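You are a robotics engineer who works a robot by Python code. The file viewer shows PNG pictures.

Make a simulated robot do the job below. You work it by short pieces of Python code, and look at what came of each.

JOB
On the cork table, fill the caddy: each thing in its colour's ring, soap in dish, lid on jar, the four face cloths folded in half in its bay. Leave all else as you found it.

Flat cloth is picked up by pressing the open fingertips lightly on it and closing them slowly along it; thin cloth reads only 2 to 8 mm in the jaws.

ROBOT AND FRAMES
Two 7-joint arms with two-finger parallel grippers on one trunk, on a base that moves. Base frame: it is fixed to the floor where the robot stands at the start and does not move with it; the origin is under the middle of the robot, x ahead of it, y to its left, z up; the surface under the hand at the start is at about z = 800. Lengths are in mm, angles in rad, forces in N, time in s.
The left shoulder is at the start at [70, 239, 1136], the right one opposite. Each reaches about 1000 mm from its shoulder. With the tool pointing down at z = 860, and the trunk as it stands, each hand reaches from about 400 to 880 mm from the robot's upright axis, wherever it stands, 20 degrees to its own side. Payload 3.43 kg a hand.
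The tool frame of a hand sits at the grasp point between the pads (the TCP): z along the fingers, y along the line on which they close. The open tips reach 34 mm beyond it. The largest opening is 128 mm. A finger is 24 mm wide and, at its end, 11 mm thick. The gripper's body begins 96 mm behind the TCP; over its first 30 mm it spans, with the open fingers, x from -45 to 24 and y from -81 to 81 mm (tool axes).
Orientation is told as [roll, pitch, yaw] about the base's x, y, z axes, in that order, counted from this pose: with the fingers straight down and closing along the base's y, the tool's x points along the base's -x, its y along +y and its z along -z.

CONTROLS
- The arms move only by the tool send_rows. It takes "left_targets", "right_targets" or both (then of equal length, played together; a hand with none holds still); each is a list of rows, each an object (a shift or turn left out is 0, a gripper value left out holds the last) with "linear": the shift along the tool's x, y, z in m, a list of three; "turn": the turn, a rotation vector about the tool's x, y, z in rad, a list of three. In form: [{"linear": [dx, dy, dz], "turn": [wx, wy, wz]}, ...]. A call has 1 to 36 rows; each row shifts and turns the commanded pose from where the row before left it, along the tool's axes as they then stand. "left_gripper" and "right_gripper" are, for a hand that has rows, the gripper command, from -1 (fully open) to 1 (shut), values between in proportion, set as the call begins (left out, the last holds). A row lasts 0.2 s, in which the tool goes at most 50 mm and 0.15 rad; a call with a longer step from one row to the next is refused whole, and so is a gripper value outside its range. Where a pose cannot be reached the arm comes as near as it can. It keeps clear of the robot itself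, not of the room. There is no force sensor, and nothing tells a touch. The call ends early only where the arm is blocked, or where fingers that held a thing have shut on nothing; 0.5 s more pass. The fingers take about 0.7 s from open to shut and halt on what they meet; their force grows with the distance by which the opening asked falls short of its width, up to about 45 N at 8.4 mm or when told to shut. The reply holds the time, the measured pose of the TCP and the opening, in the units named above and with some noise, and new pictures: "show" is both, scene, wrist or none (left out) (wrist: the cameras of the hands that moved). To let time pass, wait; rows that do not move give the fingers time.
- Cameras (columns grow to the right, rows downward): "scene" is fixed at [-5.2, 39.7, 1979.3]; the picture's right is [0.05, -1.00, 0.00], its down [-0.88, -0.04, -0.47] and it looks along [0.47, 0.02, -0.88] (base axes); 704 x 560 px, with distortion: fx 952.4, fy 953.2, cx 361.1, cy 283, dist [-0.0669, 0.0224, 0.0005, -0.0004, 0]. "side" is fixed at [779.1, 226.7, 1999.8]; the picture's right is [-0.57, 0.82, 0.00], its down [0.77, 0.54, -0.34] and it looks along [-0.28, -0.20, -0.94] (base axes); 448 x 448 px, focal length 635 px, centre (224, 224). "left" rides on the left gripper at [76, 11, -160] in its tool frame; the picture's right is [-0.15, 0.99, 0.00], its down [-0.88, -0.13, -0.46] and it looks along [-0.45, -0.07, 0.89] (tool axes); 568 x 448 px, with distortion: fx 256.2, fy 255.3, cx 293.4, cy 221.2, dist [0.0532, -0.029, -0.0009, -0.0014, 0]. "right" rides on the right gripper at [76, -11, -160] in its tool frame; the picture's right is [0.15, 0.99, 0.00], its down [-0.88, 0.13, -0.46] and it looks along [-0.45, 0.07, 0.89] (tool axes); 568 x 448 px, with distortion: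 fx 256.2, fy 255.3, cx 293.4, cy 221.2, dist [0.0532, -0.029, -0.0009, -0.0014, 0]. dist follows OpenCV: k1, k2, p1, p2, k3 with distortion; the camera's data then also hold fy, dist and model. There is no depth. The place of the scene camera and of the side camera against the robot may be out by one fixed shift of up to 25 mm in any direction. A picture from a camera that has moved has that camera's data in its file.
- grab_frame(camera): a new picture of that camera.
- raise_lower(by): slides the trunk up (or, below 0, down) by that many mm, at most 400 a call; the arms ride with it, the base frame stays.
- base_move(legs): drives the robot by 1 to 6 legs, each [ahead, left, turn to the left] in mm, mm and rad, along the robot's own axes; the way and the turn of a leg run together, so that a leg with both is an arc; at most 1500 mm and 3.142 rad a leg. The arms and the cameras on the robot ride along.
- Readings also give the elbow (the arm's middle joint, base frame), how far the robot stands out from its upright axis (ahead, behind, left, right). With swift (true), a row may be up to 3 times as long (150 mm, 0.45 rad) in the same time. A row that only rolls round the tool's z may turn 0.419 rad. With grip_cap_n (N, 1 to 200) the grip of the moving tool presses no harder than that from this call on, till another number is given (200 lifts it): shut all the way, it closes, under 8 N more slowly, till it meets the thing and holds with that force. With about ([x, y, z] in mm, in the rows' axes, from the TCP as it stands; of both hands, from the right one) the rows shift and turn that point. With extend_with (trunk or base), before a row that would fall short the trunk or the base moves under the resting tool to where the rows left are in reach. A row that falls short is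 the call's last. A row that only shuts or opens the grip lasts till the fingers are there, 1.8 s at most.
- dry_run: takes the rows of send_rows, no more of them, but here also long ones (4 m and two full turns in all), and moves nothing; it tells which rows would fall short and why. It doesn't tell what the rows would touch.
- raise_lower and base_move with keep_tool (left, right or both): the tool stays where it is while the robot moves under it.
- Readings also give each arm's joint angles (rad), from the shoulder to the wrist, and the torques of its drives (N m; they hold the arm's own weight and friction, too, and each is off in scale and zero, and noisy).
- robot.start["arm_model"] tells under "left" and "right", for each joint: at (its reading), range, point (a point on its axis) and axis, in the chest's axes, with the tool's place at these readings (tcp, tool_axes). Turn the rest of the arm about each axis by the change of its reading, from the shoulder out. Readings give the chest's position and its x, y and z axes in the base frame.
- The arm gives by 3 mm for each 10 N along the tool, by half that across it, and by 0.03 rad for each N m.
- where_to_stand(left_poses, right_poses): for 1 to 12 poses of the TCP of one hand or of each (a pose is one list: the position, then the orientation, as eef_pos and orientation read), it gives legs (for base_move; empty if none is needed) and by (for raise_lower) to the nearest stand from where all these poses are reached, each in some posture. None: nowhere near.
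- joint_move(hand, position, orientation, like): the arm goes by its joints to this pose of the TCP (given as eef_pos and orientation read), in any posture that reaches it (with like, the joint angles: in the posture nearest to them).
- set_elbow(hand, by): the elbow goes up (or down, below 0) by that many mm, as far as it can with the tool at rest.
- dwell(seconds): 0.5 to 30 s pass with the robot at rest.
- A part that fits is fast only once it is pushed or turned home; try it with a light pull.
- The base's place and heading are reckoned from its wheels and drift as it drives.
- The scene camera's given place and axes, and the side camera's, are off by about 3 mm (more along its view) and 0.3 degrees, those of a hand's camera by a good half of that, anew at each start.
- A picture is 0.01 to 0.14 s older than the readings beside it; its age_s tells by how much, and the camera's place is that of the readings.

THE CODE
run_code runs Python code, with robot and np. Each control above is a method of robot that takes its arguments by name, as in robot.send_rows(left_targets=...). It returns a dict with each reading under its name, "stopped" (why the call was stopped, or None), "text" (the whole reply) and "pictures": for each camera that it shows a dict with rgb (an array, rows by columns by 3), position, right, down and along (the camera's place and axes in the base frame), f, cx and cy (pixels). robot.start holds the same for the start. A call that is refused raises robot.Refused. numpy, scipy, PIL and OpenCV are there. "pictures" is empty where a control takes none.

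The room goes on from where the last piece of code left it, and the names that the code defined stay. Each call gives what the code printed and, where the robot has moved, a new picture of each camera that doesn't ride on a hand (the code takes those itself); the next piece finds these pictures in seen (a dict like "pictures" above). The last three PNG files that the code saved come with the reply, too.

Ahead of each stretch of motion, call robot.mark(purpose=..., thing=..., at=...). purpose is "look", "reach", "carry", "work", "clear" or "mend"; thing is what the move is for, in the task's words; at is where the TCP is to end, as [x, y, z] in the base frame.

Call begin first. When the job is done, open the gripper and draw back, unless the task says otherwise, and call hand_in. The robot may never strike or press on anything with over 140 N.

Request:
begin()

```text
The code runs in /workdir/runs/start0.
t: 0.0
left_eef_pos: [657.7, 306.7, 1025.6]
left_orientation: [0.0, 0.0, 0.0]
left_width: 128.0
left_joint angles: [1.799, 0.771, -1.588, 1.531, 1.728, -1.716, 0.77]
left_joint torques: [22.85, -2.76, 9.23, 1.84, -0.11, -0.06, -0.14]
left_elbow: [392.0, 515.0, 1210.0]
right_eef_pos: [498.0, -157.5, 1003.9]
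right_orientation: [-0.002, 0.002, 0.0]
right_width: 128.0
right_joint angles: [1.735, 0.682, -1.466, 2.103, -1.356, 1.684, -1.702]
right_joint torques: [24.26, -2.51, 9.3, -0.59, -0.53, -0.05, -0.07]
right_elbow: [418.0, -484.0, 1197.0]
trunk travel left (down, up): [-616.0, 324.0]
robot x, y, heading: [3.0, 2.4, -0.001]
stands out: [710.0, 300.0, 590.0, 560.0]
chest position: [4.9, 0.4, 1135.5]
chest axes: [[1.0, 0.0, -0.0043], [0.0, 1.0, -0.0004], [0.0043, 0.0004, 1.0]]
at 0 s; pictures: scene, side
```

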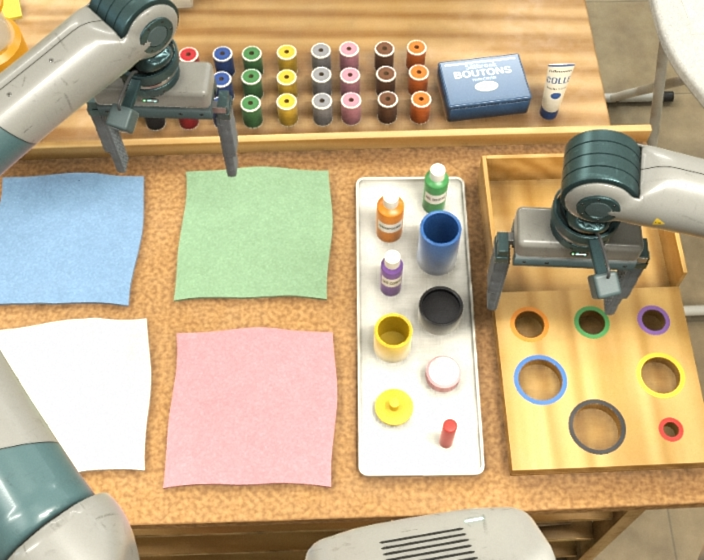

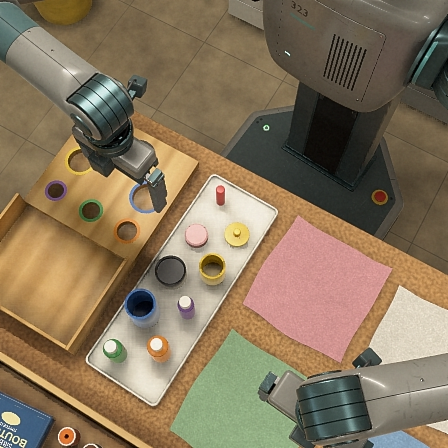

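```python
import json, cv2
from PIL import Image
s=robot.start
print({k:(v if k not in('pictures','arm_model','text') else None) for k,v in s.items()})
print(s['arm_model'])
for k,p in s['pictures'].items():
    print(k,{a:(b if a!='rgb' else b.shape) for a,b in p.items()})
P0={}
for c in ['scene','side','left','right']:
    r=robot.grab_frame(camera=c)
    P0[c]=r['pictures'][c]
    print(c,{a:(b if a!='rgb' else b.shape) for a,b in P0[c].items()})
def save(name,img,scale=1,crop=None):
    if crop: img=img[crop[1]:crop[3],crop[0]:crop[2]]
    if scale!=1: img=cv2.resize(img,None,fx=scale,fy=scale,interpolation=cv2.INTER_CUBIC)
    Image.fromarray(img).save(name+'.png')
save('l',P0['left']['rgb'],2);save('r',P0['right']['rgb'],2);save('s',P0['scene']['rgb'],3,(340,130,704,500))
```

```text
{'stopped': None, 'text': None, 't': 0.0, 'left_eef_pos': [657.7, 306.7, 1025.6], 'left_orientation': [0.0, 0.0, 0.0], 'left_width': 128.0, 'left_joint angles': [1.799, 0.771, -1.588, 1.531, 1.728, -1.716, 0.77], 'left_joint torques': [22.85, -2.76, 9.23, 1.84, -0.11, -0.06, -0.14], 'left_elbow': [392.0, 515.0, 1210.0], 'right_eef_pos': [498.0, -157.5, 1003.9], 'right_orientation': [-0.002, 0.002, 0.0], 'right_width': 128.0, 'right_joint angles': [1.735, 0.682, -1.466, 2.103, -1.356, 1.684, -1.702], 'right_joint torques': [24.26, -2.51, 9.3, -0.59, -0.53, -0.05, -0.07], 'right_elbow': [418.0, -484.0, 1197.0], 'trunk travel left (down, up)': [-616.0, 324.0], 'robot x, y, heading': [3.0, 2.4, -0.001], 'stands out': [710.0, 300.0, 590.0, 560.0], 'chest position': [4.9, 0.4, 1135.5], 'chest axes': [[1.0, 0.0, -0.0043], [0.0, 1.0, -0.0004], [0.0043, 0.0004, 1.0]], 'pictures': None, 'arm_model': None}
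{'left': {'at': [1.79961, 0.77074, -1.58825, 1.53065, 1.7277, -1.71601, 0.77004], 'range': [[-1.15192, 2.96706], [-0.40143, 2.56563], [-2.56563, 2.56563], [0.03491, 2.51327], [-2.86234, 2.86234], [-2.00713, 2.00713], [-3.00197, 3.00197]], 'point': [[65.1, 162.9, 0.7], [65.1, 239.0, 0.7], [154.8, 328.6, 22.1], [386.3, 514.1, 76.5], [484.6, 463.5, 97.9], [646.9, 305.9, 132.3], [647.4, 305.9, 77.3]], 'axis': [[0.0, -1.0, -0.0004], [-0.231, -0.0004, 0.9729], [-0.6979, -0.6967, -0.166], [0.2192, 0.0129, -0.9756], [-0.7092, 0.6888, -0.1503], [-0.6961, -0.7179, -0.0056], [-0.008, -0.0001, 1.0]], 'slides': [False, False, False, False, False, False, False], 'tcp': [648.8, 305.9, -103.7], 'tool_axes': [[-1.0, -0.0001, -0.008], [-0.0001, 1.0, 0.0001], [0.008, 0.0001, -1.0]]}, 'right': {'at': [1.73556, 0.6819, -1.46573, 2.10225, -1.3563, 1.68494, -1.70152], 'range': [[-1.15192, 2.96706], [-0.40143, 2.56563], [-2.56563, 2.56563], [0.03491, 2.51327], [-2.86234, 2.86234], [-2.00713, 2.00713], [-3.00197, 3.00197]], 'point': [[65.1, -163.7, 0.6], [65.1, -239.9, 0.6], [163.4, -320.9, 17.3], [412.5, -484.7, 63.3], [457.9, -383.6, 82.7], [487.6, -158.1, 108.9], [488.0, -158.1, 53.9]], 'axis': [[0.0, -1.0, -0.0004], [0.1684, 0.0004, -0.9857], [0.7653, -0.6303, 0.1305], [-0.2326, -0.0818, 0.9691], [0.1296, 0.985, 0.1142], [-0.9913, 0.1312, -0.0072], [0.0072, -0.0006, -1.0]], 'slides': [False, False, False, False, False, False, False], 'tcp': [489.3, -158.3, -127.1], 'tool_axes': [[-1.0, 0.0009, -0.0072], [0.0009, 1.0, -0.0006], [0.0072, -0.0006, -1.0]]}}
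scene {'position': array([  -5.2,   39.7, 1979.3]), 'right': array([ 0.0488, -0.9988,  0.    ]), 'down': array([-0.8836, -0.0431, -0.4663]), 'along': array([ 0.4657,  0.0227, -0.8846]), 'f': 952.4, 'cx': 361.1, 'cy': 283.0, 'fy': 953.2, 'dist': array([-0.0669,  0.0224,  0.0005, -0.0004,  0.    ]), 'model': 'radial', 'age_s': 0.024, 'rgb': (560, 704, 3)}
right {'position': array([ 422.3, -168.8, 1163. ]), 'right': array([-1.464e-01,  9.892e-01, -3.000e-04]), 'down': array([0.8814, 0.1306, 0.4539]), 'along': array([ 0.449 ,  0.0662, -0.8911]), 'f': 256.2, 'cx': 293.4, 'cy': 221.2, 'fy': 255.3, 'dist': array([ 0.0532, -0.029 , -0.0009, -0.0014,  0.    ]), 'model': 'radial', 'age_s': 0.028, 'rgb': (448, 568, 3)}
left {'position': array([ 582.3,  318.3, 1185.7]), 'right': array([ 0.1452,  0.9893, -0.    ]), 'down': array([ 0.8812, -0.1294,  0.4547]), 'along': array([ 0.4498, -0.066 , -0.8907]), 'f': 256.2, 'cx': 293.4, 'cy': 221.2, 'fy': 255.3, 'dist': array([ 0.0532, -0.029 , -0.0009, -0.0014,  0.    ]), 'model': 'radial', 'age_s': 0.038, 'rgb': (448, 568, 3)}
side {'position': array([ 779.1,  226.7, 1999.8]), 'right': array([-0.5739,  0.8189,  0.    ]), 'down': array([ 0.7699,  0.5395, -0.341 ]), 'along': array([-0.2793, -0.1957, -0.9401]), 'f': 635.0, 'cx': 224.0, 'cy': 224.0, 'age_s': 0.036, 'rgb': (448, 448, 3)}
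scene {'position': array([  -5.2,   39.7, 1979.3]), 'right': array([ 0.0488, -0.9988,  0.    ]), 'down': array([-0.8836, -0.0431, -0.4663]), 'along': array([ 0.4657,  0.0227, -0.8846]), 'f': 952.4, 'cx': 361.1, 'cy': 283.0, 'fy': 953.2, 'dist': array([-0.0669,  0.0224,  0.0005, -0.0004,  0.    ]), 'model': 'radial', 'age_s': 0.024, 'rgb': (560, 704, 3)}
side {'position': array([ 779.1,  226.7, 1999.8]), 'right': array([-0.5739,  0.8189,  0.    ]), 'down': array([ 0.7699,  0.5395, -0.341 ]), 'along': array([-0.2793, -0.1957, -0.9401]), 'f': 635.0, 'cx': 224.0, 'cy': 224.0, 'age_s': 0.036, 'rgb': (448, 448, 3)}
left {'position': array([ 582.3,  318.3, 1185.7]), 'right': array([ 0.1452,  0.9893, -0.    ]), 'down': array([ 0.8812, -0.1294,  0.4547]), 'along': array([ 0.4498, -0.066 , -0.8907]), 'f': 256.2, 'cx': 293.4, 'cy': 221.2, 'fy': 255.3, 'dist': array([ 0.0532, -0.029 , -0.0009, -0.0014,  0.    ]), 'model': 'radial', 'age_s': 0.038, 'rgb': (448, 568, 3)}
right {'position': array([ 422.3, -168.8, 1163. ]), 'right': array([-1.464e-01,  9.892e-01, -3.000e-04]), 'down': array([0.8814, 0.1306, 0.4539]), 'along': array([ 0.449 ,  0.0662, -0.8911]), 'f': 256.2, 'cx': 293.4, 'cy': 221.2, 'fy': 255.3, 'dist': array([ 0.0532, -0.029 , -0.0009, -0.0014,  0.    ]), 'model': 'radial', 'age_s': 0.028, 'rgb': (448, 568, 3)}
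at 0 s; pictures: l.png, r.png, s.png
```

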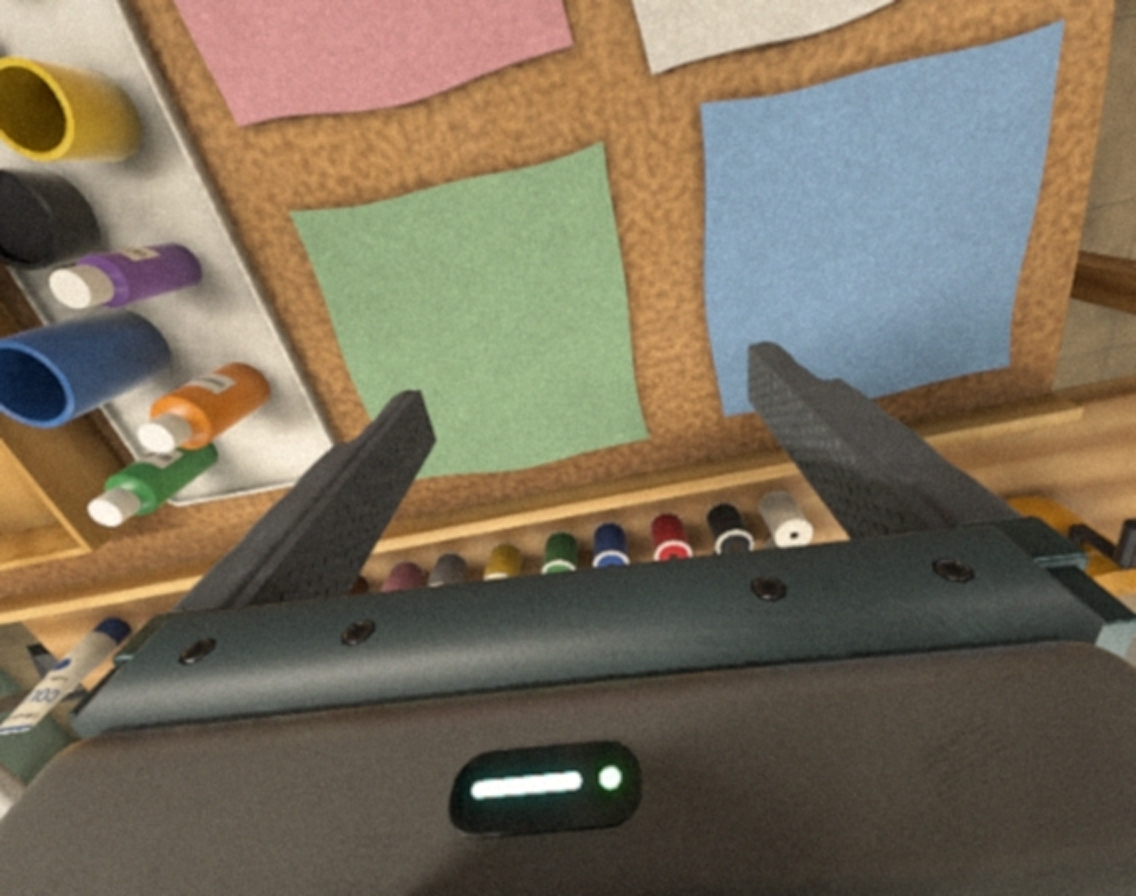

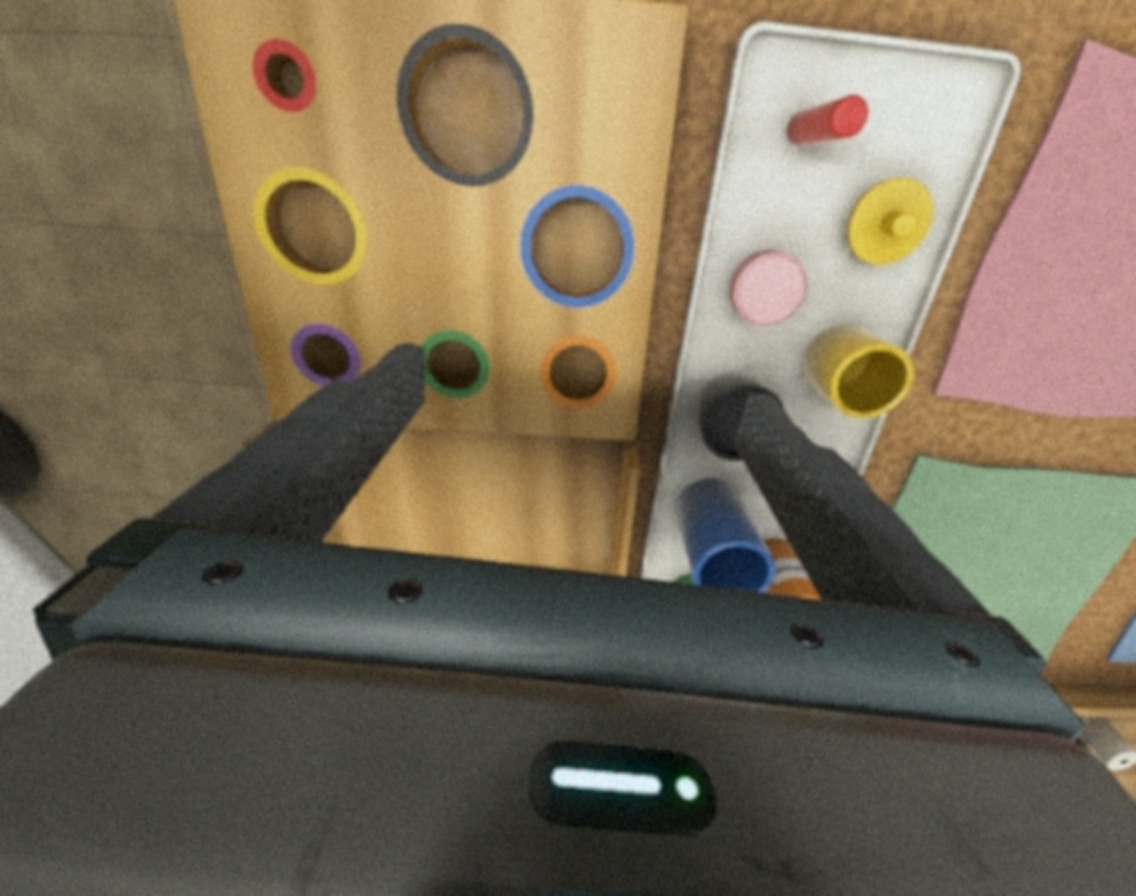

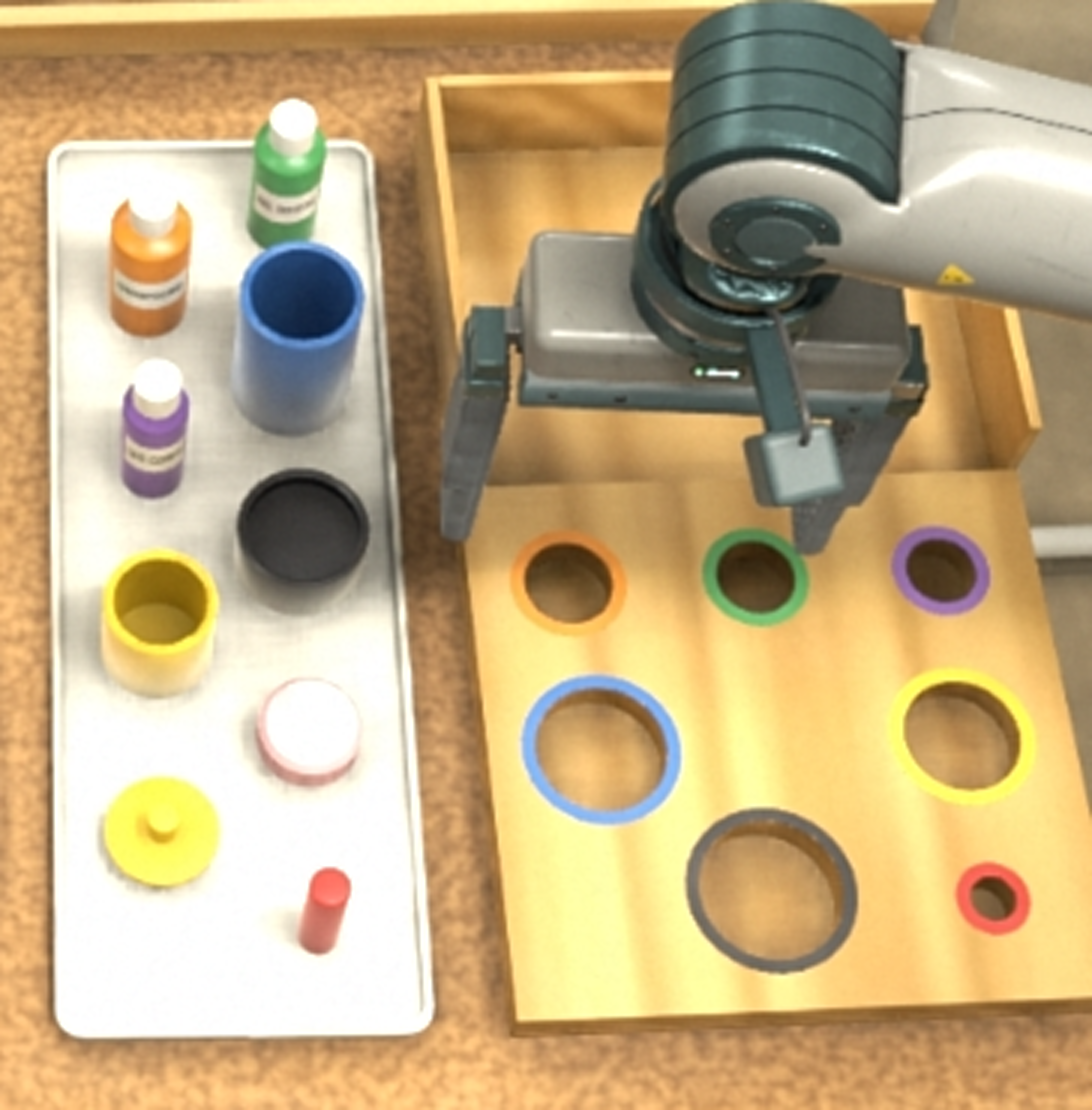

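```python
import time
from scipy.spatial.transform import Rotation as Rot
from scipy.optimize import least_squares
OFF={'scene':np.zeros(3),'side':np.zeros(3)}
def grab(c,n=4):
    ps=[robot.grab_frame(camera=c)['pictures'][c] for i in range(n)]
    p=dict(ps[-1]); p['rgb']=np.mean([q['rgb'].astype(float) for q in ps],0).round().astype(np.uint8)
    for k in ['position','right','down','along']: p[k]=np.mean([q[k] for q in ps],0)
    p['name']=c
    return p
def Rm(p):
    R=np.array([p['right'],p['down'],p['along']],float)
    u,s,vt=np.linalg.svd(R); R=u@vt
    if 'dR' in p: R=Rot.from_rotvec(p['dR']).as_matrix()@R
    return R
def Kd(p):
    K=np.array([[p['f'],0,p['cx']],[0,p.get('fy',p['f']),p['cy']],[0,0,1.]])
    return K,np.array(p.get('dist',np.zeros(5)),float)
def cpos(p): return np.array(p['position'],float)+p.get('dP',0)
def proj(p,X):
    X=np.atleast_2d(np.array(X,float)); Xc=(X-cpos(p))@Rm(p).T
    K,d=Kd(p); x=Xc[:,0]/Xc[:,2]; y=Xc[:,1]/Xc[:,2]; r2=x*x+y*y
    k=1+d[0]*r2+d[1]*r2*r2+d[4]*r2**3
    xd=x*k+2*d[2]*x*y+d[3]*(r2+2*x*x); yd=y*k+d[2]*(r2+2*y*y)+2*d[3]*x*y
    return np.stack([K[0,0]*xd+K[0,2],K[1,1]*yd+K[1,2]],1)
def ray(p,uv):
    K,d=Kd(p); uv=np.atleast_2d(np.array(uv,float))
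    n=cv2.undistortPointsIter(uv.reshape(-1,1,2),K,d,None,None,(3,50,1e-9)).reshape(-1,2)
    v=np.c_[n,np.ones(len(n))]@Rm(p); return v/np.linalg.norm(v,axis=1,keepdims=True)
def onz(p,uv,z):
    v=ray(p,uv); c=cpos(p); return c+v*((z-c[2])/v[:,2])[:,None]
def tri(obs):
    A=np.zeros((3,3));b=np.zeros(3)
    for p,uv in obs:
        v=ray(p,uv)[0];M=np.eye(3)-np.outer(v,v);A+=M;b+=M@cpos(p)
    X=np.linalg.solve(A,b)
    return X,[np.round(proj(p,X)[0]-uv,1) for p,uv in obs]
np.set_printoptions(precision=1,suppress=True,linewidth=160)
t0=time.time()
P0={c:grab(c,6) for c in ['scene','side','left','right']}
print(time.time()-t0)
def gsave(name,img,scale,crop,step=20):
    x0,y0,x1,y1=crop
    im=cv2.resize(img[y0:y1,x0:x1],None,fx=scale,fy=scale,interpolation=cv2.INTER_CUBIC).copy()
    for x in range((x0//step+1)*step,x1,step):
        X=int((x-x0+.5)*scale); cv2.line(im,(X,0),(X,8),(255,0,0),1); cv2.putText(im,str(x),(X-12,20),0,.38,(255,0,0),1)
    for y in range((y0//step+1)*step,y1,step):
        Y=int((y-y0+.5)*scale); cv2.line(im,(0,Y),(8,Y),(255,0,0),1); cv2.putText(im,str(y),(10,Y+4),0,.38,(255,0,0),1)
    Image.fromarray(im).save(name+'.png')
gsave('a',P0['side']['rgb'],4,(0,110,300,410))
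gsave('b',P0['scene']['rgb'],3,(0,140,350,500))
gsave('c',P0['right']['rgb'],3,(80,0,520,320))
```

```text
7.141093015670776
at 0 s; pictures: a.png, b.png, c.png
```

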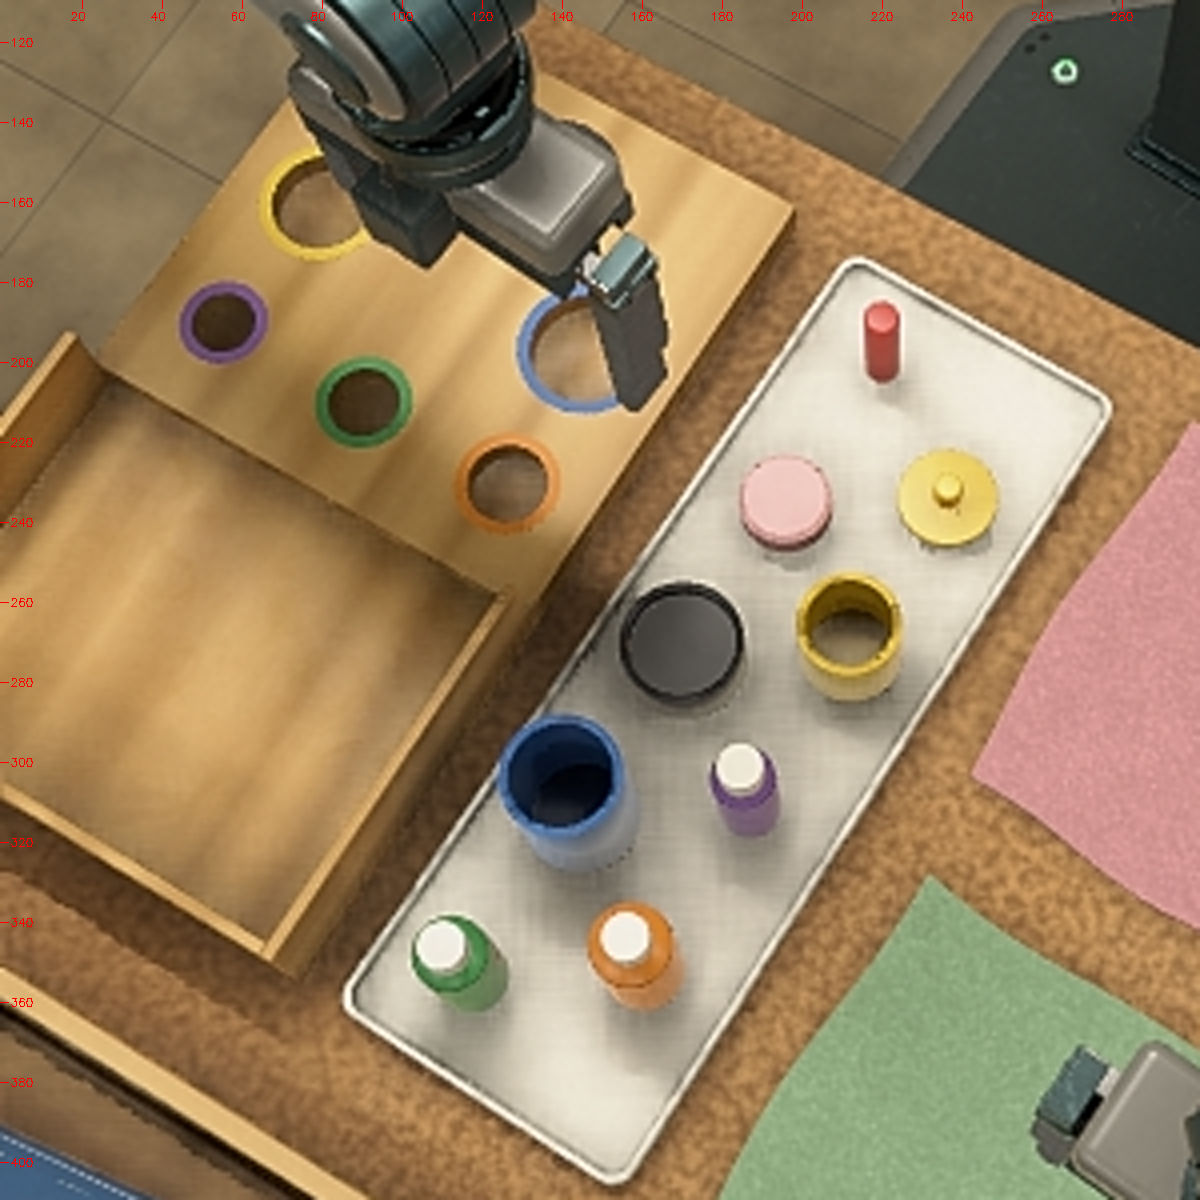

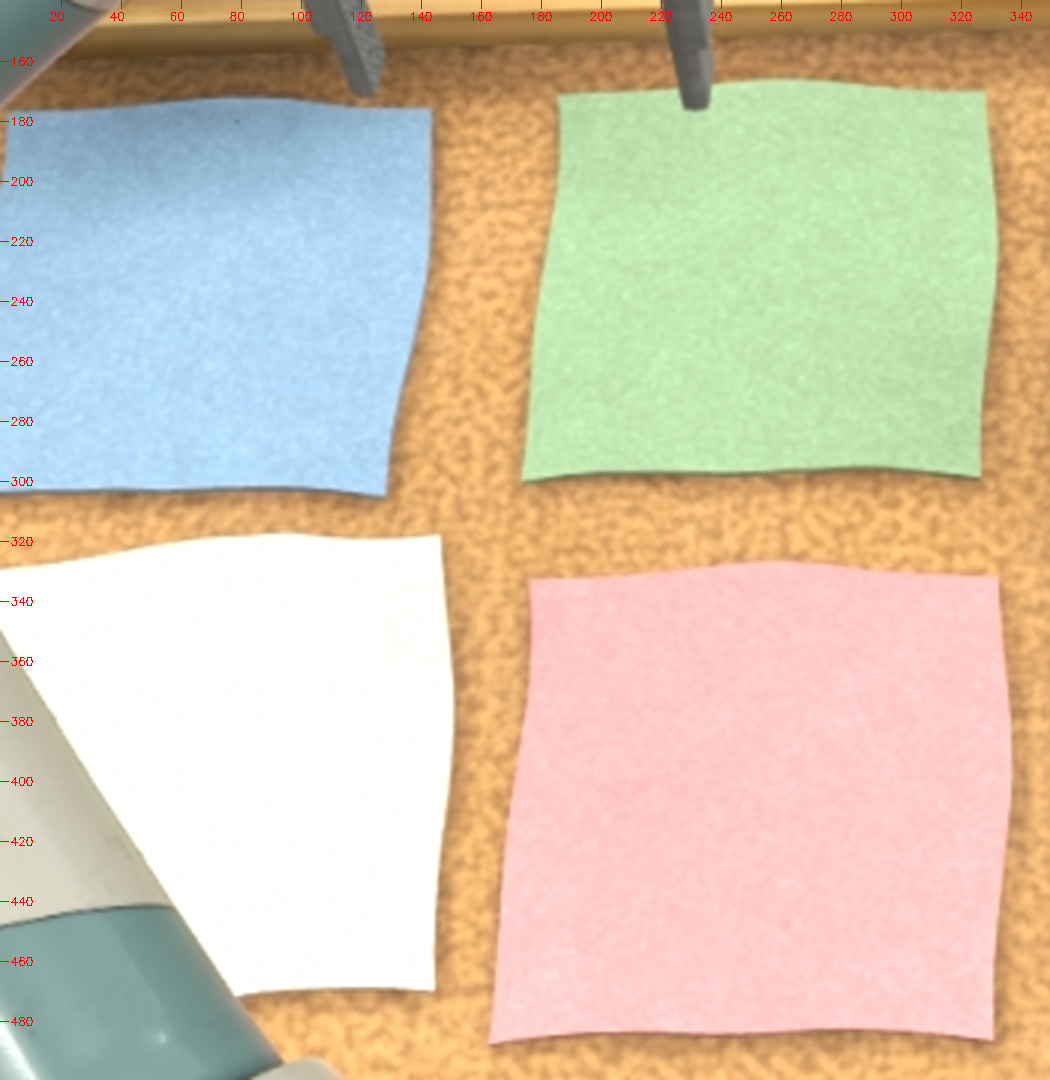

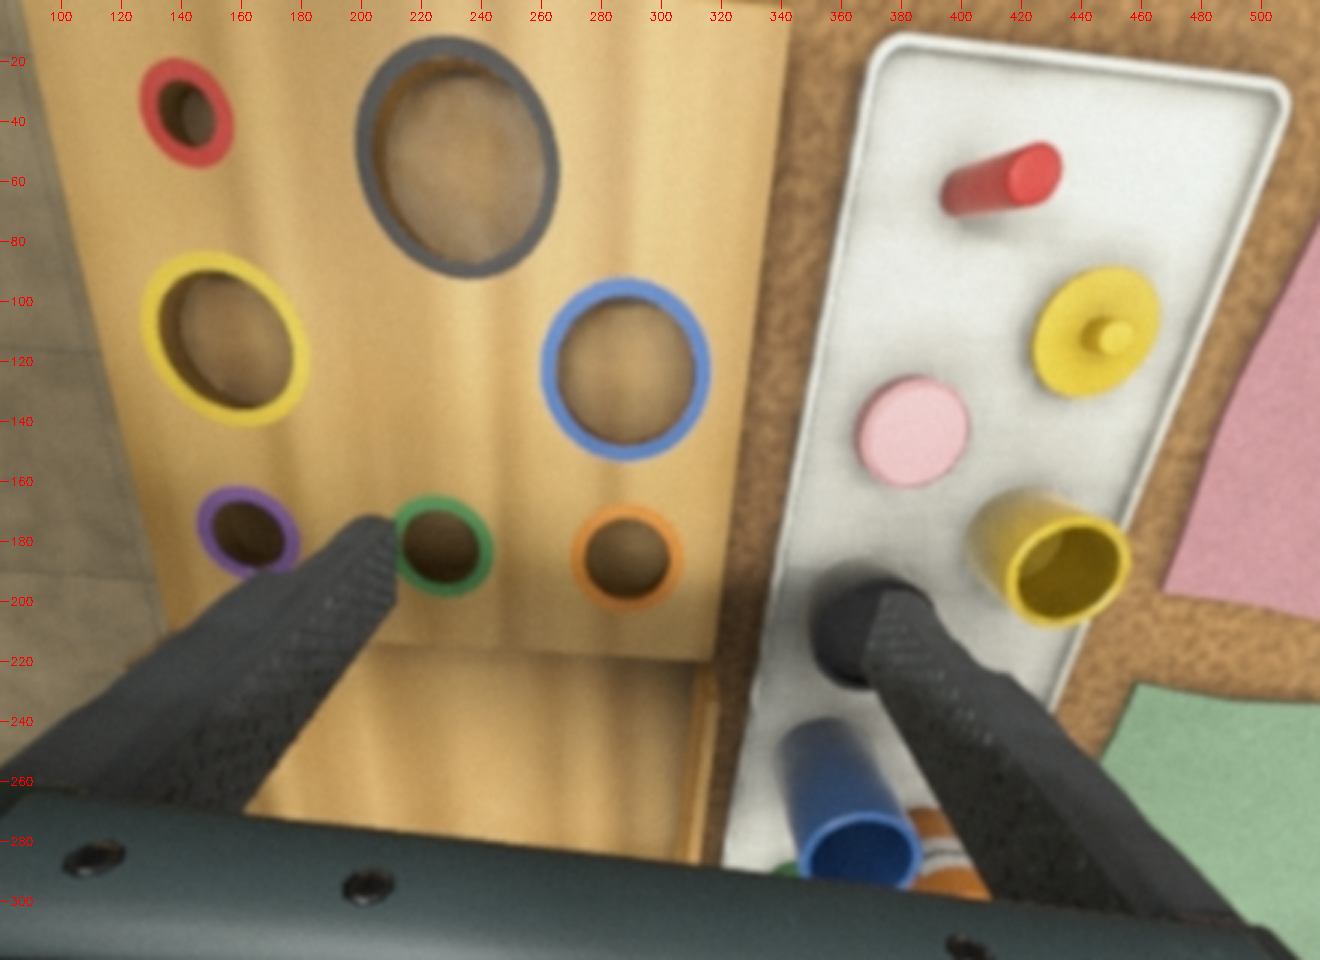

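```python
gsave('a',P0['scene']['rgb'],4,(345,150,505,490))
gsave('b',P0['scene']['rgb'],5,(480,270,704,490))
gsave('c',P0['left']['rgb'],2.5,(0,0,568,300))
```

```text
at 0 s; pictures: a.png, b.png, c.png
```

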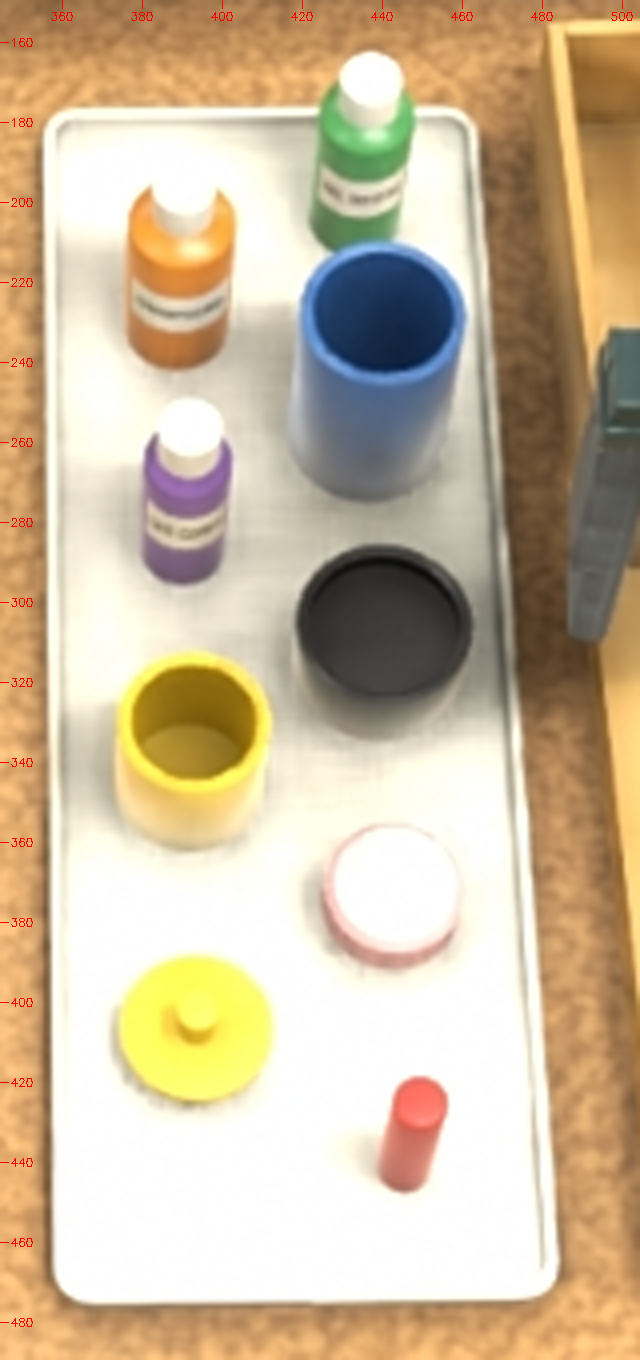

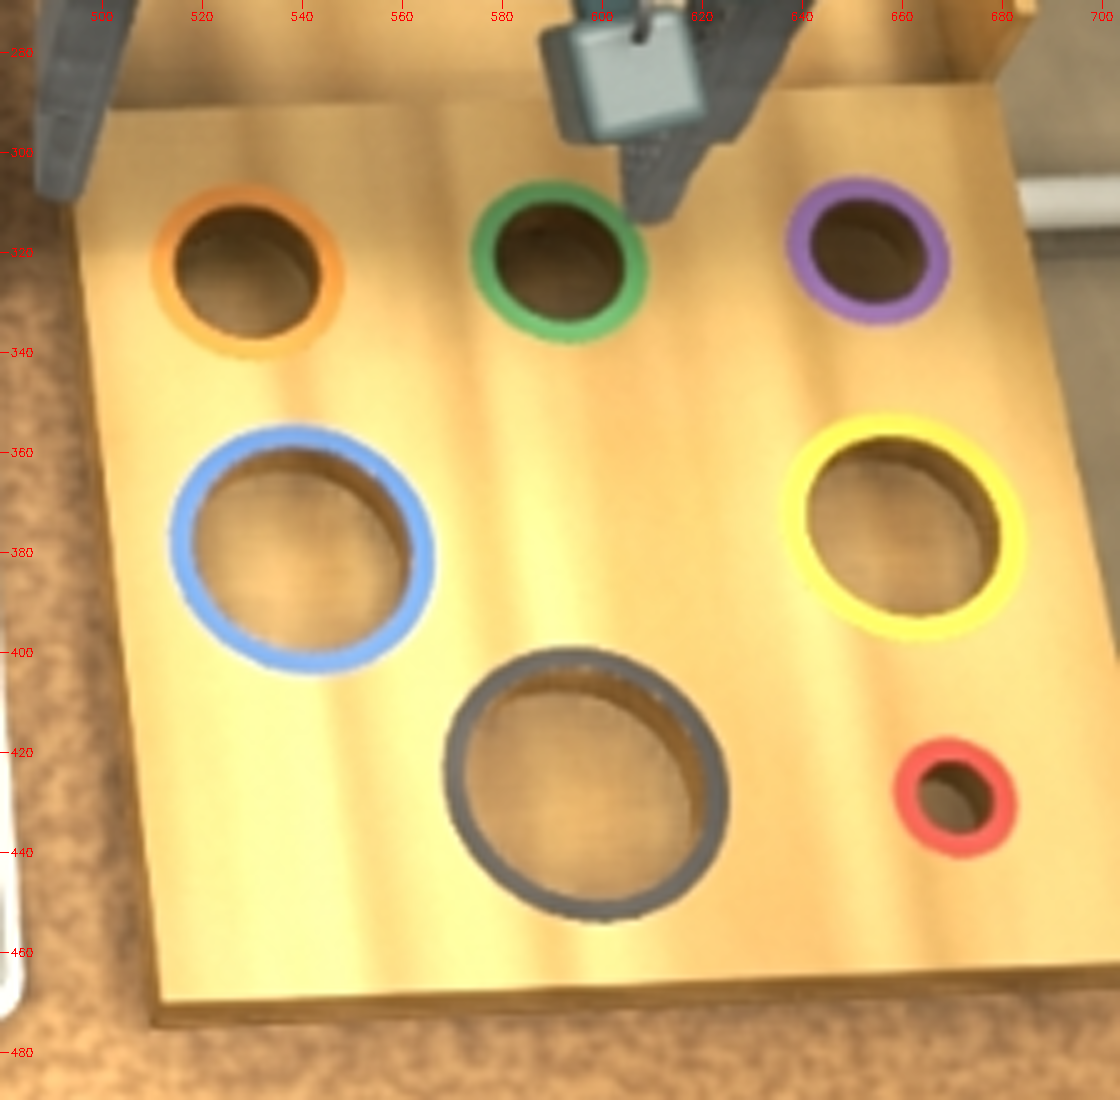

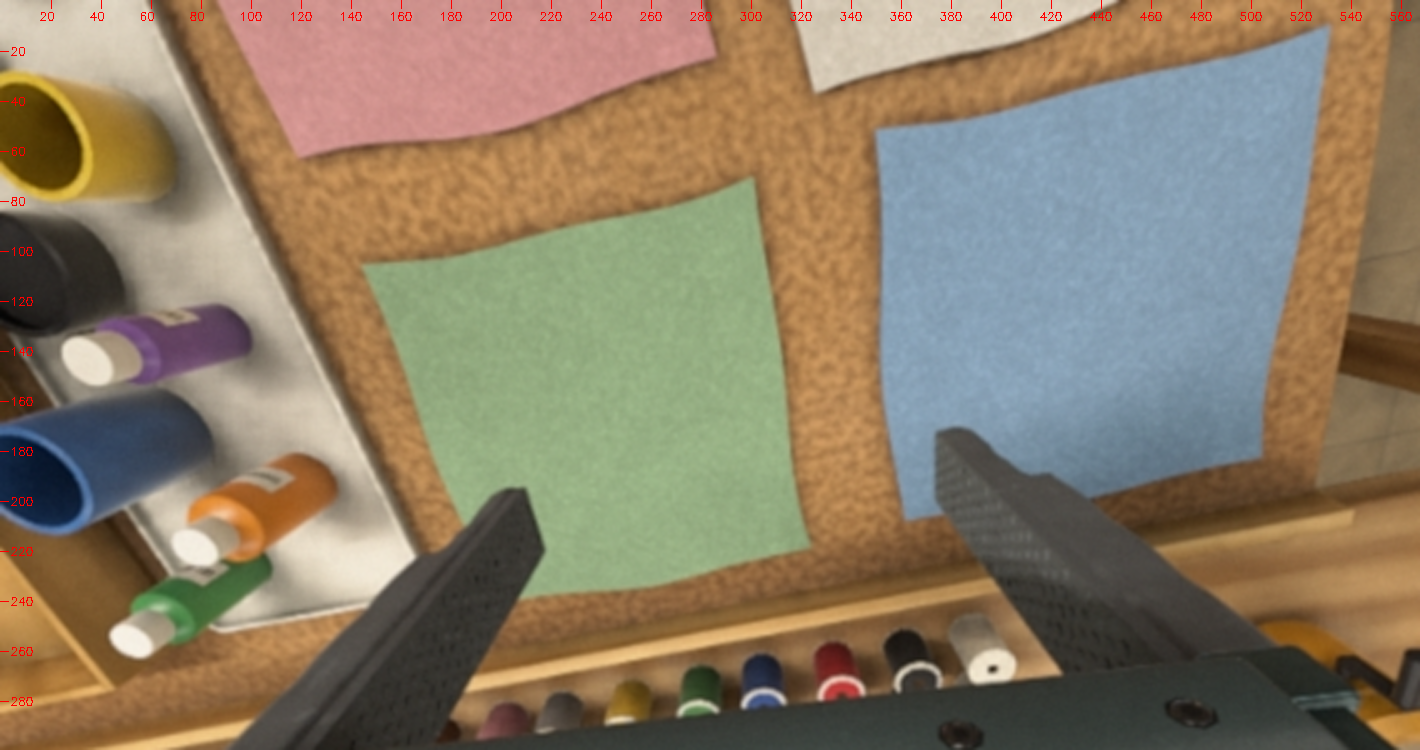

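```python
def px(o,s,d): return {k:np.array([o[0]+(v[0]+.5)/s-.5,o[1]+(v[1]+.5)/s-.5]) for k,v in d.items()}
O={}
O['scene']={**px((345,150),4,dict(gcap=(371,80),pcap=(190,426),brim=(383,312),drim=(384,621),jrim=(194,721),soap=(393,886),knob=(196,1012),lip=(419,1102))),
 **px((480,270),5,dict(Ro=(248,272),Rg=(560,262),Rp=(868,251),Rb=(302,549),Ry=(903,527),Rk=(587,784),Rr=(955,797),cnl=(162,1002))),
 **px((0,140),3,dict(bFR=(431,108),bNR=(386,495),bFL=(8,110),gFL=(558,95),gFR=(985,92),gNL=(522,481),gNR=(980,476),wFR=(440,535),pFL=(530,578),pFR=(997,576)))}
O['side']=px((0,110),4,dict(Rp=(223,322),Rg=(363,402),Ro=(507,484),lip=(882,318),soap=(786,498),knob=(948,487),drim=(682,642),jrim=(849,622),brim=(562,776),pcap=(740,767),ocap=(625,936),gcap=(441,944),pFR=(972,773),gNR=(930,876),cnl=(795,208)))
O['right']=px((80,0),3,dict(Rr=(187,113),Rk=(457,157),Ry=(226,339),Rb=(626,369),Rp=(248,534),Rg=(442,546),Ro=(628,558),lip=(1034,174),knob=(1115,335),soap=(915,430),jrim=(1068,567),pFR=(1164,592),gNR=(1138,683)))
O['left']=px((0,0),2.5,dict(pFR=(301,157),pFL=(716,57),gNR=(362,265),gNL=(753,177),gFL=(810,547),wFR=(815,93),bNR=(877,129),bFR=(905,520),bFL=(1263,457),pcap=(87,360),ocap=(195,546),gcap=(133,637)))
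cams=['scene','side','left','right']
names=sorted({k for c in cams for k in O[c] if sum(k in O[d] for d in cams)>=2})
X0=np.array([tri([(P0[c],O[c][k]) for c in cams if k in O[c]])[0] for k in names])
def setc(x):
    Q={}
    for i,c in enumerate(cams):
        q=dict(P0[c]); q['dP']=x[3+6*i:6+6*i]+(x[:3] if i<2 else 0); q['dR']=x[6+6*i:9+6*i]; Q[c]=q
    return Q
def res(x):
    Q=setc(x); X=x[27:].reshape(-1,3); r=[x[:3]/15]
    for i,c in enumerate(cams):
        r+= [x[3+6*i:6+6*i]/(2.5 if i<2 else 1.3), x[6+6*i:9+6*i]/(0.004 if i<2 else 0.0025)]
        ks=[k for k in names if k in O[c]]
        r.append(((proj(Q[c],X[[names.index(k) for k in ks]])-np.array([O[c][k] for k in ks]))/0.5).ravel())
    rz=np.array([X[names.index(k),2] for k in names if k[0]=='R' or k=='cnl']); r.append((rz-rz.mean())/0.5)
    cz=np.array([X[names.index(k),2] for k in names if k[1] in 'FN']); r.append((cz-cz.mean())/1.0)
    return np.concatenate(r)
sol=least_squares(res,np.r_[np.zeros(27),X0.ravel()],x_scale='jac',loss='soft_l1')
x=sol.x; print(sol.cost, x[:3])
Q=setc(x)
for c in cams: print(c,Q[c]['dP'],np.degrees(Q[c]['dR']).round(2).tolist())
for k,X,Xo in zip(names,x[27:].reshape(-1,3),X0): print(k,X,Xo,[ (c,(proj(Q[c],X)[0]-O[c][k]).round(1).tolist()) for c in cams if k in O[c]])
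```

```text
16.15354250722725 [-12.5   4.3  -0.7]
scene [-12.6   3.9   0.9] [0.01, -0.1, -0.13]
side [-12.7   4.8  -2.4] [0.1, -0.13, -0.11]
left [ 0.4 -0.2 -0.4] [0.02, 0.03, 0.16]
right [-0.3  0.1  0.4] [-0.01, -0.11, 0.01]
Rb [ 458.5 -168.9  825.2] [ 456.5 -167.1  858.7] [('scene', [0.1, 0.3]), ('right', [0.1, 0.3])]
Rg [ 545.4 -241.8  825.1] [ 555.2 -246.7  821.6] [('scene', [-0.2, -0.1]), ('side', [0.2, 0.0]), ('right', [-0.3, -0.1])]
Rk [ 396.8 -239.5  825.2] [ 399.4 -233.6  856.7] [('scene', [0.1, 0.5]), ('right', [0.0, 0.3])]
Ro [ 538.5 -157.3  825.1] [ 547.5 -161.1  824.3] [('scene', [-0.2, -0.1]), ('side', [0.2, -0.1]), ('right', [-0.2, 0.0])]
Rp [ 552.5 -326.5  825.2] [ 562.7 -332.5  820.7] [('scene', [0.2, -0.2]), ('side', [-0.1, 0.2]), ('right', [0.2, -0.3])]
Rr [ 398.3 -334.1  825. ] [ 401.2 -325.3  849.8] [('scene', [-0.0, -0.3]), ('right', [-0.0, -0.2])]
Ry [ 472.  -328.   825.1] [ 468.7 -315.4  859.9] [('scene', [0.1, 0.0]), ('right', [0.1, 0.0])]
bFL [756.1 617.1 804.4] [746.5 599.7 831.7] [('scene', [-0.4, 0.3]), ('left', [-0.3, 0.3])]
bFR [766.8 403.4 804.1] [744.1 389.9 853.4] [('scene', [0.3, 0.0]), ('left', [0.4, -0.0])]
bNR [552.6 392.5 804. ] [554.4 387.1 823.5] [('scene', [-0.5, -0.0]), ('left', [-0.4, 0.0])]
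brim [645.7 -32.5 887.7] [657.8 -36.9 890.3] [('scene', [-0.1, 0.0]), ('side', [-0.2, -0.1])]
cnl [ 336.2 -129.1  825. ] [ 349.3 -134.4  826.6] [('scene', [-0.0, -0.3]), ('side', [0.2, -0.6])]
drim [556.2 -37.3 836. ] [568.3 -42.  839. ] [('scene', [-0.1, 0.0]), ('side', [-0.1, -0.0])]
gFL [777.3 341.  804.2] [769.7 336.9 826.3] [('scene', [0.4, -0.1]), ('left', [0.5, -0.2])]
gNL [563.4 330.  803.6] [565.2 327.2 820.1] [('scene', [-0.0, -0.3]), ('left', [-0.1, -0.2])]
gNR [575.4 118.4 804. ] [581.  115.8 804.1] [('scene', [0.1, -0.2]), ('side', [-0.4, -0.3]), ('left', [0.3, -0.1]), ('right', [0.2, -0.1])]
gcap [734.6 -27.9 894.1] [743.6 -33.3 891.5] [('scene', [0.3, 0.2]), ('side', [0.4, 0.1]), ('left', [0.0, 0.3])]
jrim [506.8  25.4 854.8] [514.5  21.3 857.3] [('scene', [0.0, 0.5]), ('side', [0.1, -0.1]), ('right', [-0.0, 0.9])]
knob [417.8  21.1 827.6] [425.7  16.2 833.8] [('scene', [0.1, -0.2]), ('side', [0.1, 0.3]), ('right', [-0.0, -0.3])]
lip [376.9 -47.1 866.6] [385.3 -51.7 875. ] [('scene', [-0.1, -0.3]), ('side', [-0.1, 0.3]), ('right', [-0.1, -0.4])]
ocap [686.9  34.9 896.6] [694.7  22.  880.4] [('side', [-0.0, 0.1]), ('left', [-0.0, -0.0])]
pFL [513.7 319.2 804.2] [517.2 316.8 820.2] [('scene', [0.1, 0.1]), ('left', [0.1, 0.0])]
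pFR [524.8 108.  804. ] [530.  105.1 805.6] [('scene', [-0.3, -0.0]), ('side', [-0.3, 0.7]), ('left', [-0.3, 0.0]), ('right', [0.0, -0.3])]
pcap [597.1  30.6 891.5] [604.8  26.6 890.6] [('scene', [0.0, -0.1]), ('side', [0.0, -0.4]), ('left', [0.1, 0.0])]
soap [465.7 -42.4 821.2] [473.5 -46.5 826.1] [('scene', [0.2, 0.7]), ('side', [-0.1, -0.0]), ('right', [0.2, 0.6])]
wFR [533.8 363.9 803.8] [536.5 360.  821.1] [('scene', [-0.1, -0.2]), ('left', [-0.1, -0.1])]
at 0 s; pictures: none, as the robot has not moved
```

```python
CAL={c:dict(dP=Q[c]['dP'].copy(),dR=Q[c]['dR'].copy()) for c in cams}
PT={k:X.copy() for k,X in zip(names,x[27:].reshape(-1,3))}
def cal(p,c=None):
    c=c or p['name']; q=dict(p); q['name']=c; q['dR']=CAL[c]['dR']
    if c in('scene','side'): q['dP']=CAL[c]['dP']
    return q
from scipy.ndimage import map_coordinates, gaussian_filter1d
def samp(p,X):
    uv=proj(p,X); im=p['rgb'].astype(np.float32)
    return np.stack([map_coordinates(im[...,i],[uv[:,1],uv[:,0]],order=1,mode='nearest') for i in range(3)],1)
def circ(c,r,n=72,a0=0,a1=2*np.pi):
    a=np.linspace(a0,a1,n); return np.c_[c[0]+r*np.cos(a),c[1]+r*np.sin(a),np.full(n,c[2])]
def edgefit(p,c,r,w=2.5,angs=None,it=2):
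    c=np.array(c,float)
    if angs is None: angs=np.linspace(0,2*np.pi,72,endpoint=False)
    for _ in range(it):
        pts=[]
        for a in angs:
            rs=np.arange(r-w,r+w,0.1); X=np.c_[c[0]+rs*np.cos(a),c[1]+rs*np.sin(a),np.full(len(rs),c[2])]
            g=np.linalg.norm(gaussian_filter1d(samp(p,X),6,axis=0,order=1,mode='nearest'),axis=1); i=g.argmax()
            if 2<i<len(rs)-3: pts.append(X[i,:2])
        pts=np.array(pts)
        s=least_squares(lambda v:np.linalg.norm(pts-v[:2],axis=1)-v[2],[c[0],c[1],r],loss='cauchy',f_scale=0.4)
        c[:2]=s.x[:2]; r=s.x[2]
    return c,r,np.median(abs(s.fun)),len(pts)
RI=dict(Ro=19.5,Rg=17.5,Rp=15.5,Rb=28.5,Ry=25,Rk=31,Rr=9.5)
for k in RI:
    for c in ['scene','right','side']:
        if k in O[c]:
            a=edgefit(Q[c],PT[k],RI[k],3); b=edgefit(Q[c],PT[k],a[1]+6,3)
            print(k,c,'in',a[0],round(a[1],1),round(a[2],2),'out',b[0],round(b[1],1),round(b[2],2))
for k,r in dict(brim=27,drim=29,jrim=24,soap=21,lip=8,knob=6,pcap=10,gcap=10,ocap=10).items():
    for c in cams:
        if k in O[c]:
            try:
                a=edgefit(Q[c],PT[k],r,3.5); print(k,c,a[0],round(a[1],1),round(a[2],2),a[3])
            except Exception as e: print(k,c,e)
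```

```text
Ro scene in [ 538.6 -157.3  825.1] 19.9 0.11 out [ 538.5 -157.3  825.1] 26.2 0.11
Ro right in [ 539.3 -157.4  825.1] 19.7 0.1 out [ 539.4 -157.5  825.1] 26.2 0.15
Ro side in [ 538.5 -157.6  825.1] 19.9 0.18 out [ 538.3 -157.8  825.1] 26.1 0.27
Rg scene in [ 545.5 -241.8  825.1] 17.8 0.1 out [ 545.5 -241.8  825.1] 24.1 0.1
Rg right in [ 546.2 -242.   825.1] 17.5 0.12 out [ 546.2 -242.   825.1] 23.8 0.19
Rg side in [ 545.3 -242.1  825.1] 18.0 0.19 out [ 545.3 -242.2  825.1] 24.1 0.2
Rp scene in [ 552.4 -326.3  825.2] 15.9 0.11 out [ 552.5 -326.1  825.2] 22.2 0.1
Rp right in [ 553.1 -326.6  825.2] 15.5 0.11 out [ 553.1 -326.4  825.2] 22.0 0.13
Rp side in [ 552.2 -326.5  825.2] 16.0 0.2 out [ 552.2 -326.5  825.2] 22.1 0.18
Rb scene in [ 459.2 -168.9  825.2] 28.7 0.11 out [ 459.3 -168.9  825.2] 34.8 0.1
Rb right in [ 460.1 -168.9  825.2] 28.8 0.1 out [ 460.1 -169.   825.2] 34.9 0.07
Ry scene in [ 472.5 -327.9  825.1] 25.6 0.14 out [ 472.5 -328.   825.1] 32.2 0.18
Ry right in [ 473.2 -328.1  825.1] 25.7 0.08 out [ 473.3 -328.3  825.1] 32.2 0.11
Rk scene in [ 397.8 -238.9  825.2] 31.0 0.16 out [ 397.9 -239.1  825.2] 36.8 0.1
Rk right in [ 398.9 -238.9  825.2] 31.0 0.19 out [ 398.8 -239.1  825.2] 36.9 0.06
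Rr scene in [ 397.9 -334.2  825. ] 9.9 0.1 out [ 397.9 -334.1  825. ] 16.1 0.11
Rr right in [ 398.7 -334.4  825. ] 9.8 0.1 out [ 398.7 -334.3  825. ] 16.1 0.09
brim scene [648.2 -32.6 887.7] 25.7 0.54 72
brim side [645.7 -33.3 887.7] 23.5 0.2 72
drim scene [555.3 -37.4 836. ] 29.8 0.21 72
drim side [556.3 -37.5 836. ] 29.7 0.25 72
jrim scene [507.4  25.6 854.8] 20.5 0.14 72
jrim side [507.7  25.4 854.8] 20.9 0.32 72
jrim right [507.8  25.4 854.8] 20.9 0.27 72
soap scene [465.2 -42.3 821.2] 22.0 0.31 72
soap side [467.2 -41.8 821.2] 21.8 0.39 72
soap right [466.7 -43.5 821.2] 21.7 0.41 72
lip scene [376.7 -47.8 866.6] 8.2 0.19 72
lip side [375.7 -48.4 866.6] 8.2 0.46 72
lip right [377.2 -46.5 866.6] 8.4 0.26 72
knob scene [417.9  20.9 827.6] 6.3 0.2 72
knob side [417.5  20.6 827.6] 5.6 0.2 72
knob right [418.9  21.8 827.6] 6.0 0.25 72
pcap scene [596.6  30.5 891.5] 11.0 0.12 72
pcap side [597.5  30.3 891.5] 10.4 0.2 72
pcap left [597.6  30.1 891.5] 10.4 0.1 72
gcap scene [735.4 -27.6 894.1] 11.2 0.18 72
gcap side [735.3 -28.6 894.1] 10.4 0.29 72
gcap left [736.5 -30.2 894.1] 10.7 0.14 72
ocap side [686.9  34.7 896.6] 10.5 0.2 72
ocap left [688.   34.  896.6] 10.5 0.18 72
at 0 s; pictures: none, as the robot has not moved
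```

```python
def overlay(name,p,crop,scale,curves,marks=()):
    x0,y0,x1,y1=crop
    im=cv2.resize(p['rgb'][y0:y1,x0:x1],None,fx=scale,fy=scale,interpolation=cv2.INTER_CUBIC).copy()
    for cu in curves:
        uv=(proj(p,cu)-[x0,y0]+.5)*scale-.5
        cv2.polylines(im,[np.round(uv*16).astype(np.int32)],False,(255,0,255),1,cv2.LINE_AA,4)
    for m in marks:
        uv=(proj(p,m)[0]-[x0,y0]+.5)*scale-.5
        cv2.drawMarker(im,tuple(int(round(v)) for v in uv),(255,0,0),cv2.MARKER_CROSS,12,1)
    if name: Image.fromarray(im).save(name+'.png')
    return im
ZB=804
M=dict(
 green=((735.5,-28.3),[(ZB,16.3),(876,16.3),(894,10.5)]),
 orange=((687.3,34.5),[(ZB,18.3),(878,18.3),(896.6,10.5)]),
 purple=((597.2,30.3),[(ZB,14.4),(874,14.4),(891.5,10.5)]),
 blue=((646,-32.8),[(ZB,27.2),(887.7,27.2)]),
 dish=((555.8,-37.4),[(ZB,29.6),(836,29.6)]),
 jar=((507.6,25.5),[(ZB,24.3),(854.8,24.3)]),
 soap=((466.2,-42.4),[(ZB+3,22),(819,22)]),
 lid=((418,21),[(ZB+8,24.5),(827.6,6)]),
 lip=((376.6,-47.5),[(ZB,8.3),(866.6,8.3)]))
def curves(M): return [circ((*c,z),r) for c,l in M.values() for z,r in l]
overlay('a',Q['scene'],(355,150,485,470),4.5,curves(M))
overlay('b',Q['side'],(85,170,280,375),6,curves(M))
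i1=overlay(None,Q['left'],(0,20,150,280),4,curves(M));i2=overlay(None,Q['right'],(330,40,480,300),4,curves(M))
Image.fromarray(np.hstack([i1,i2])).save('c.png')
```

```text
at 0 s; pictures: a.png, b.png, c.png
```

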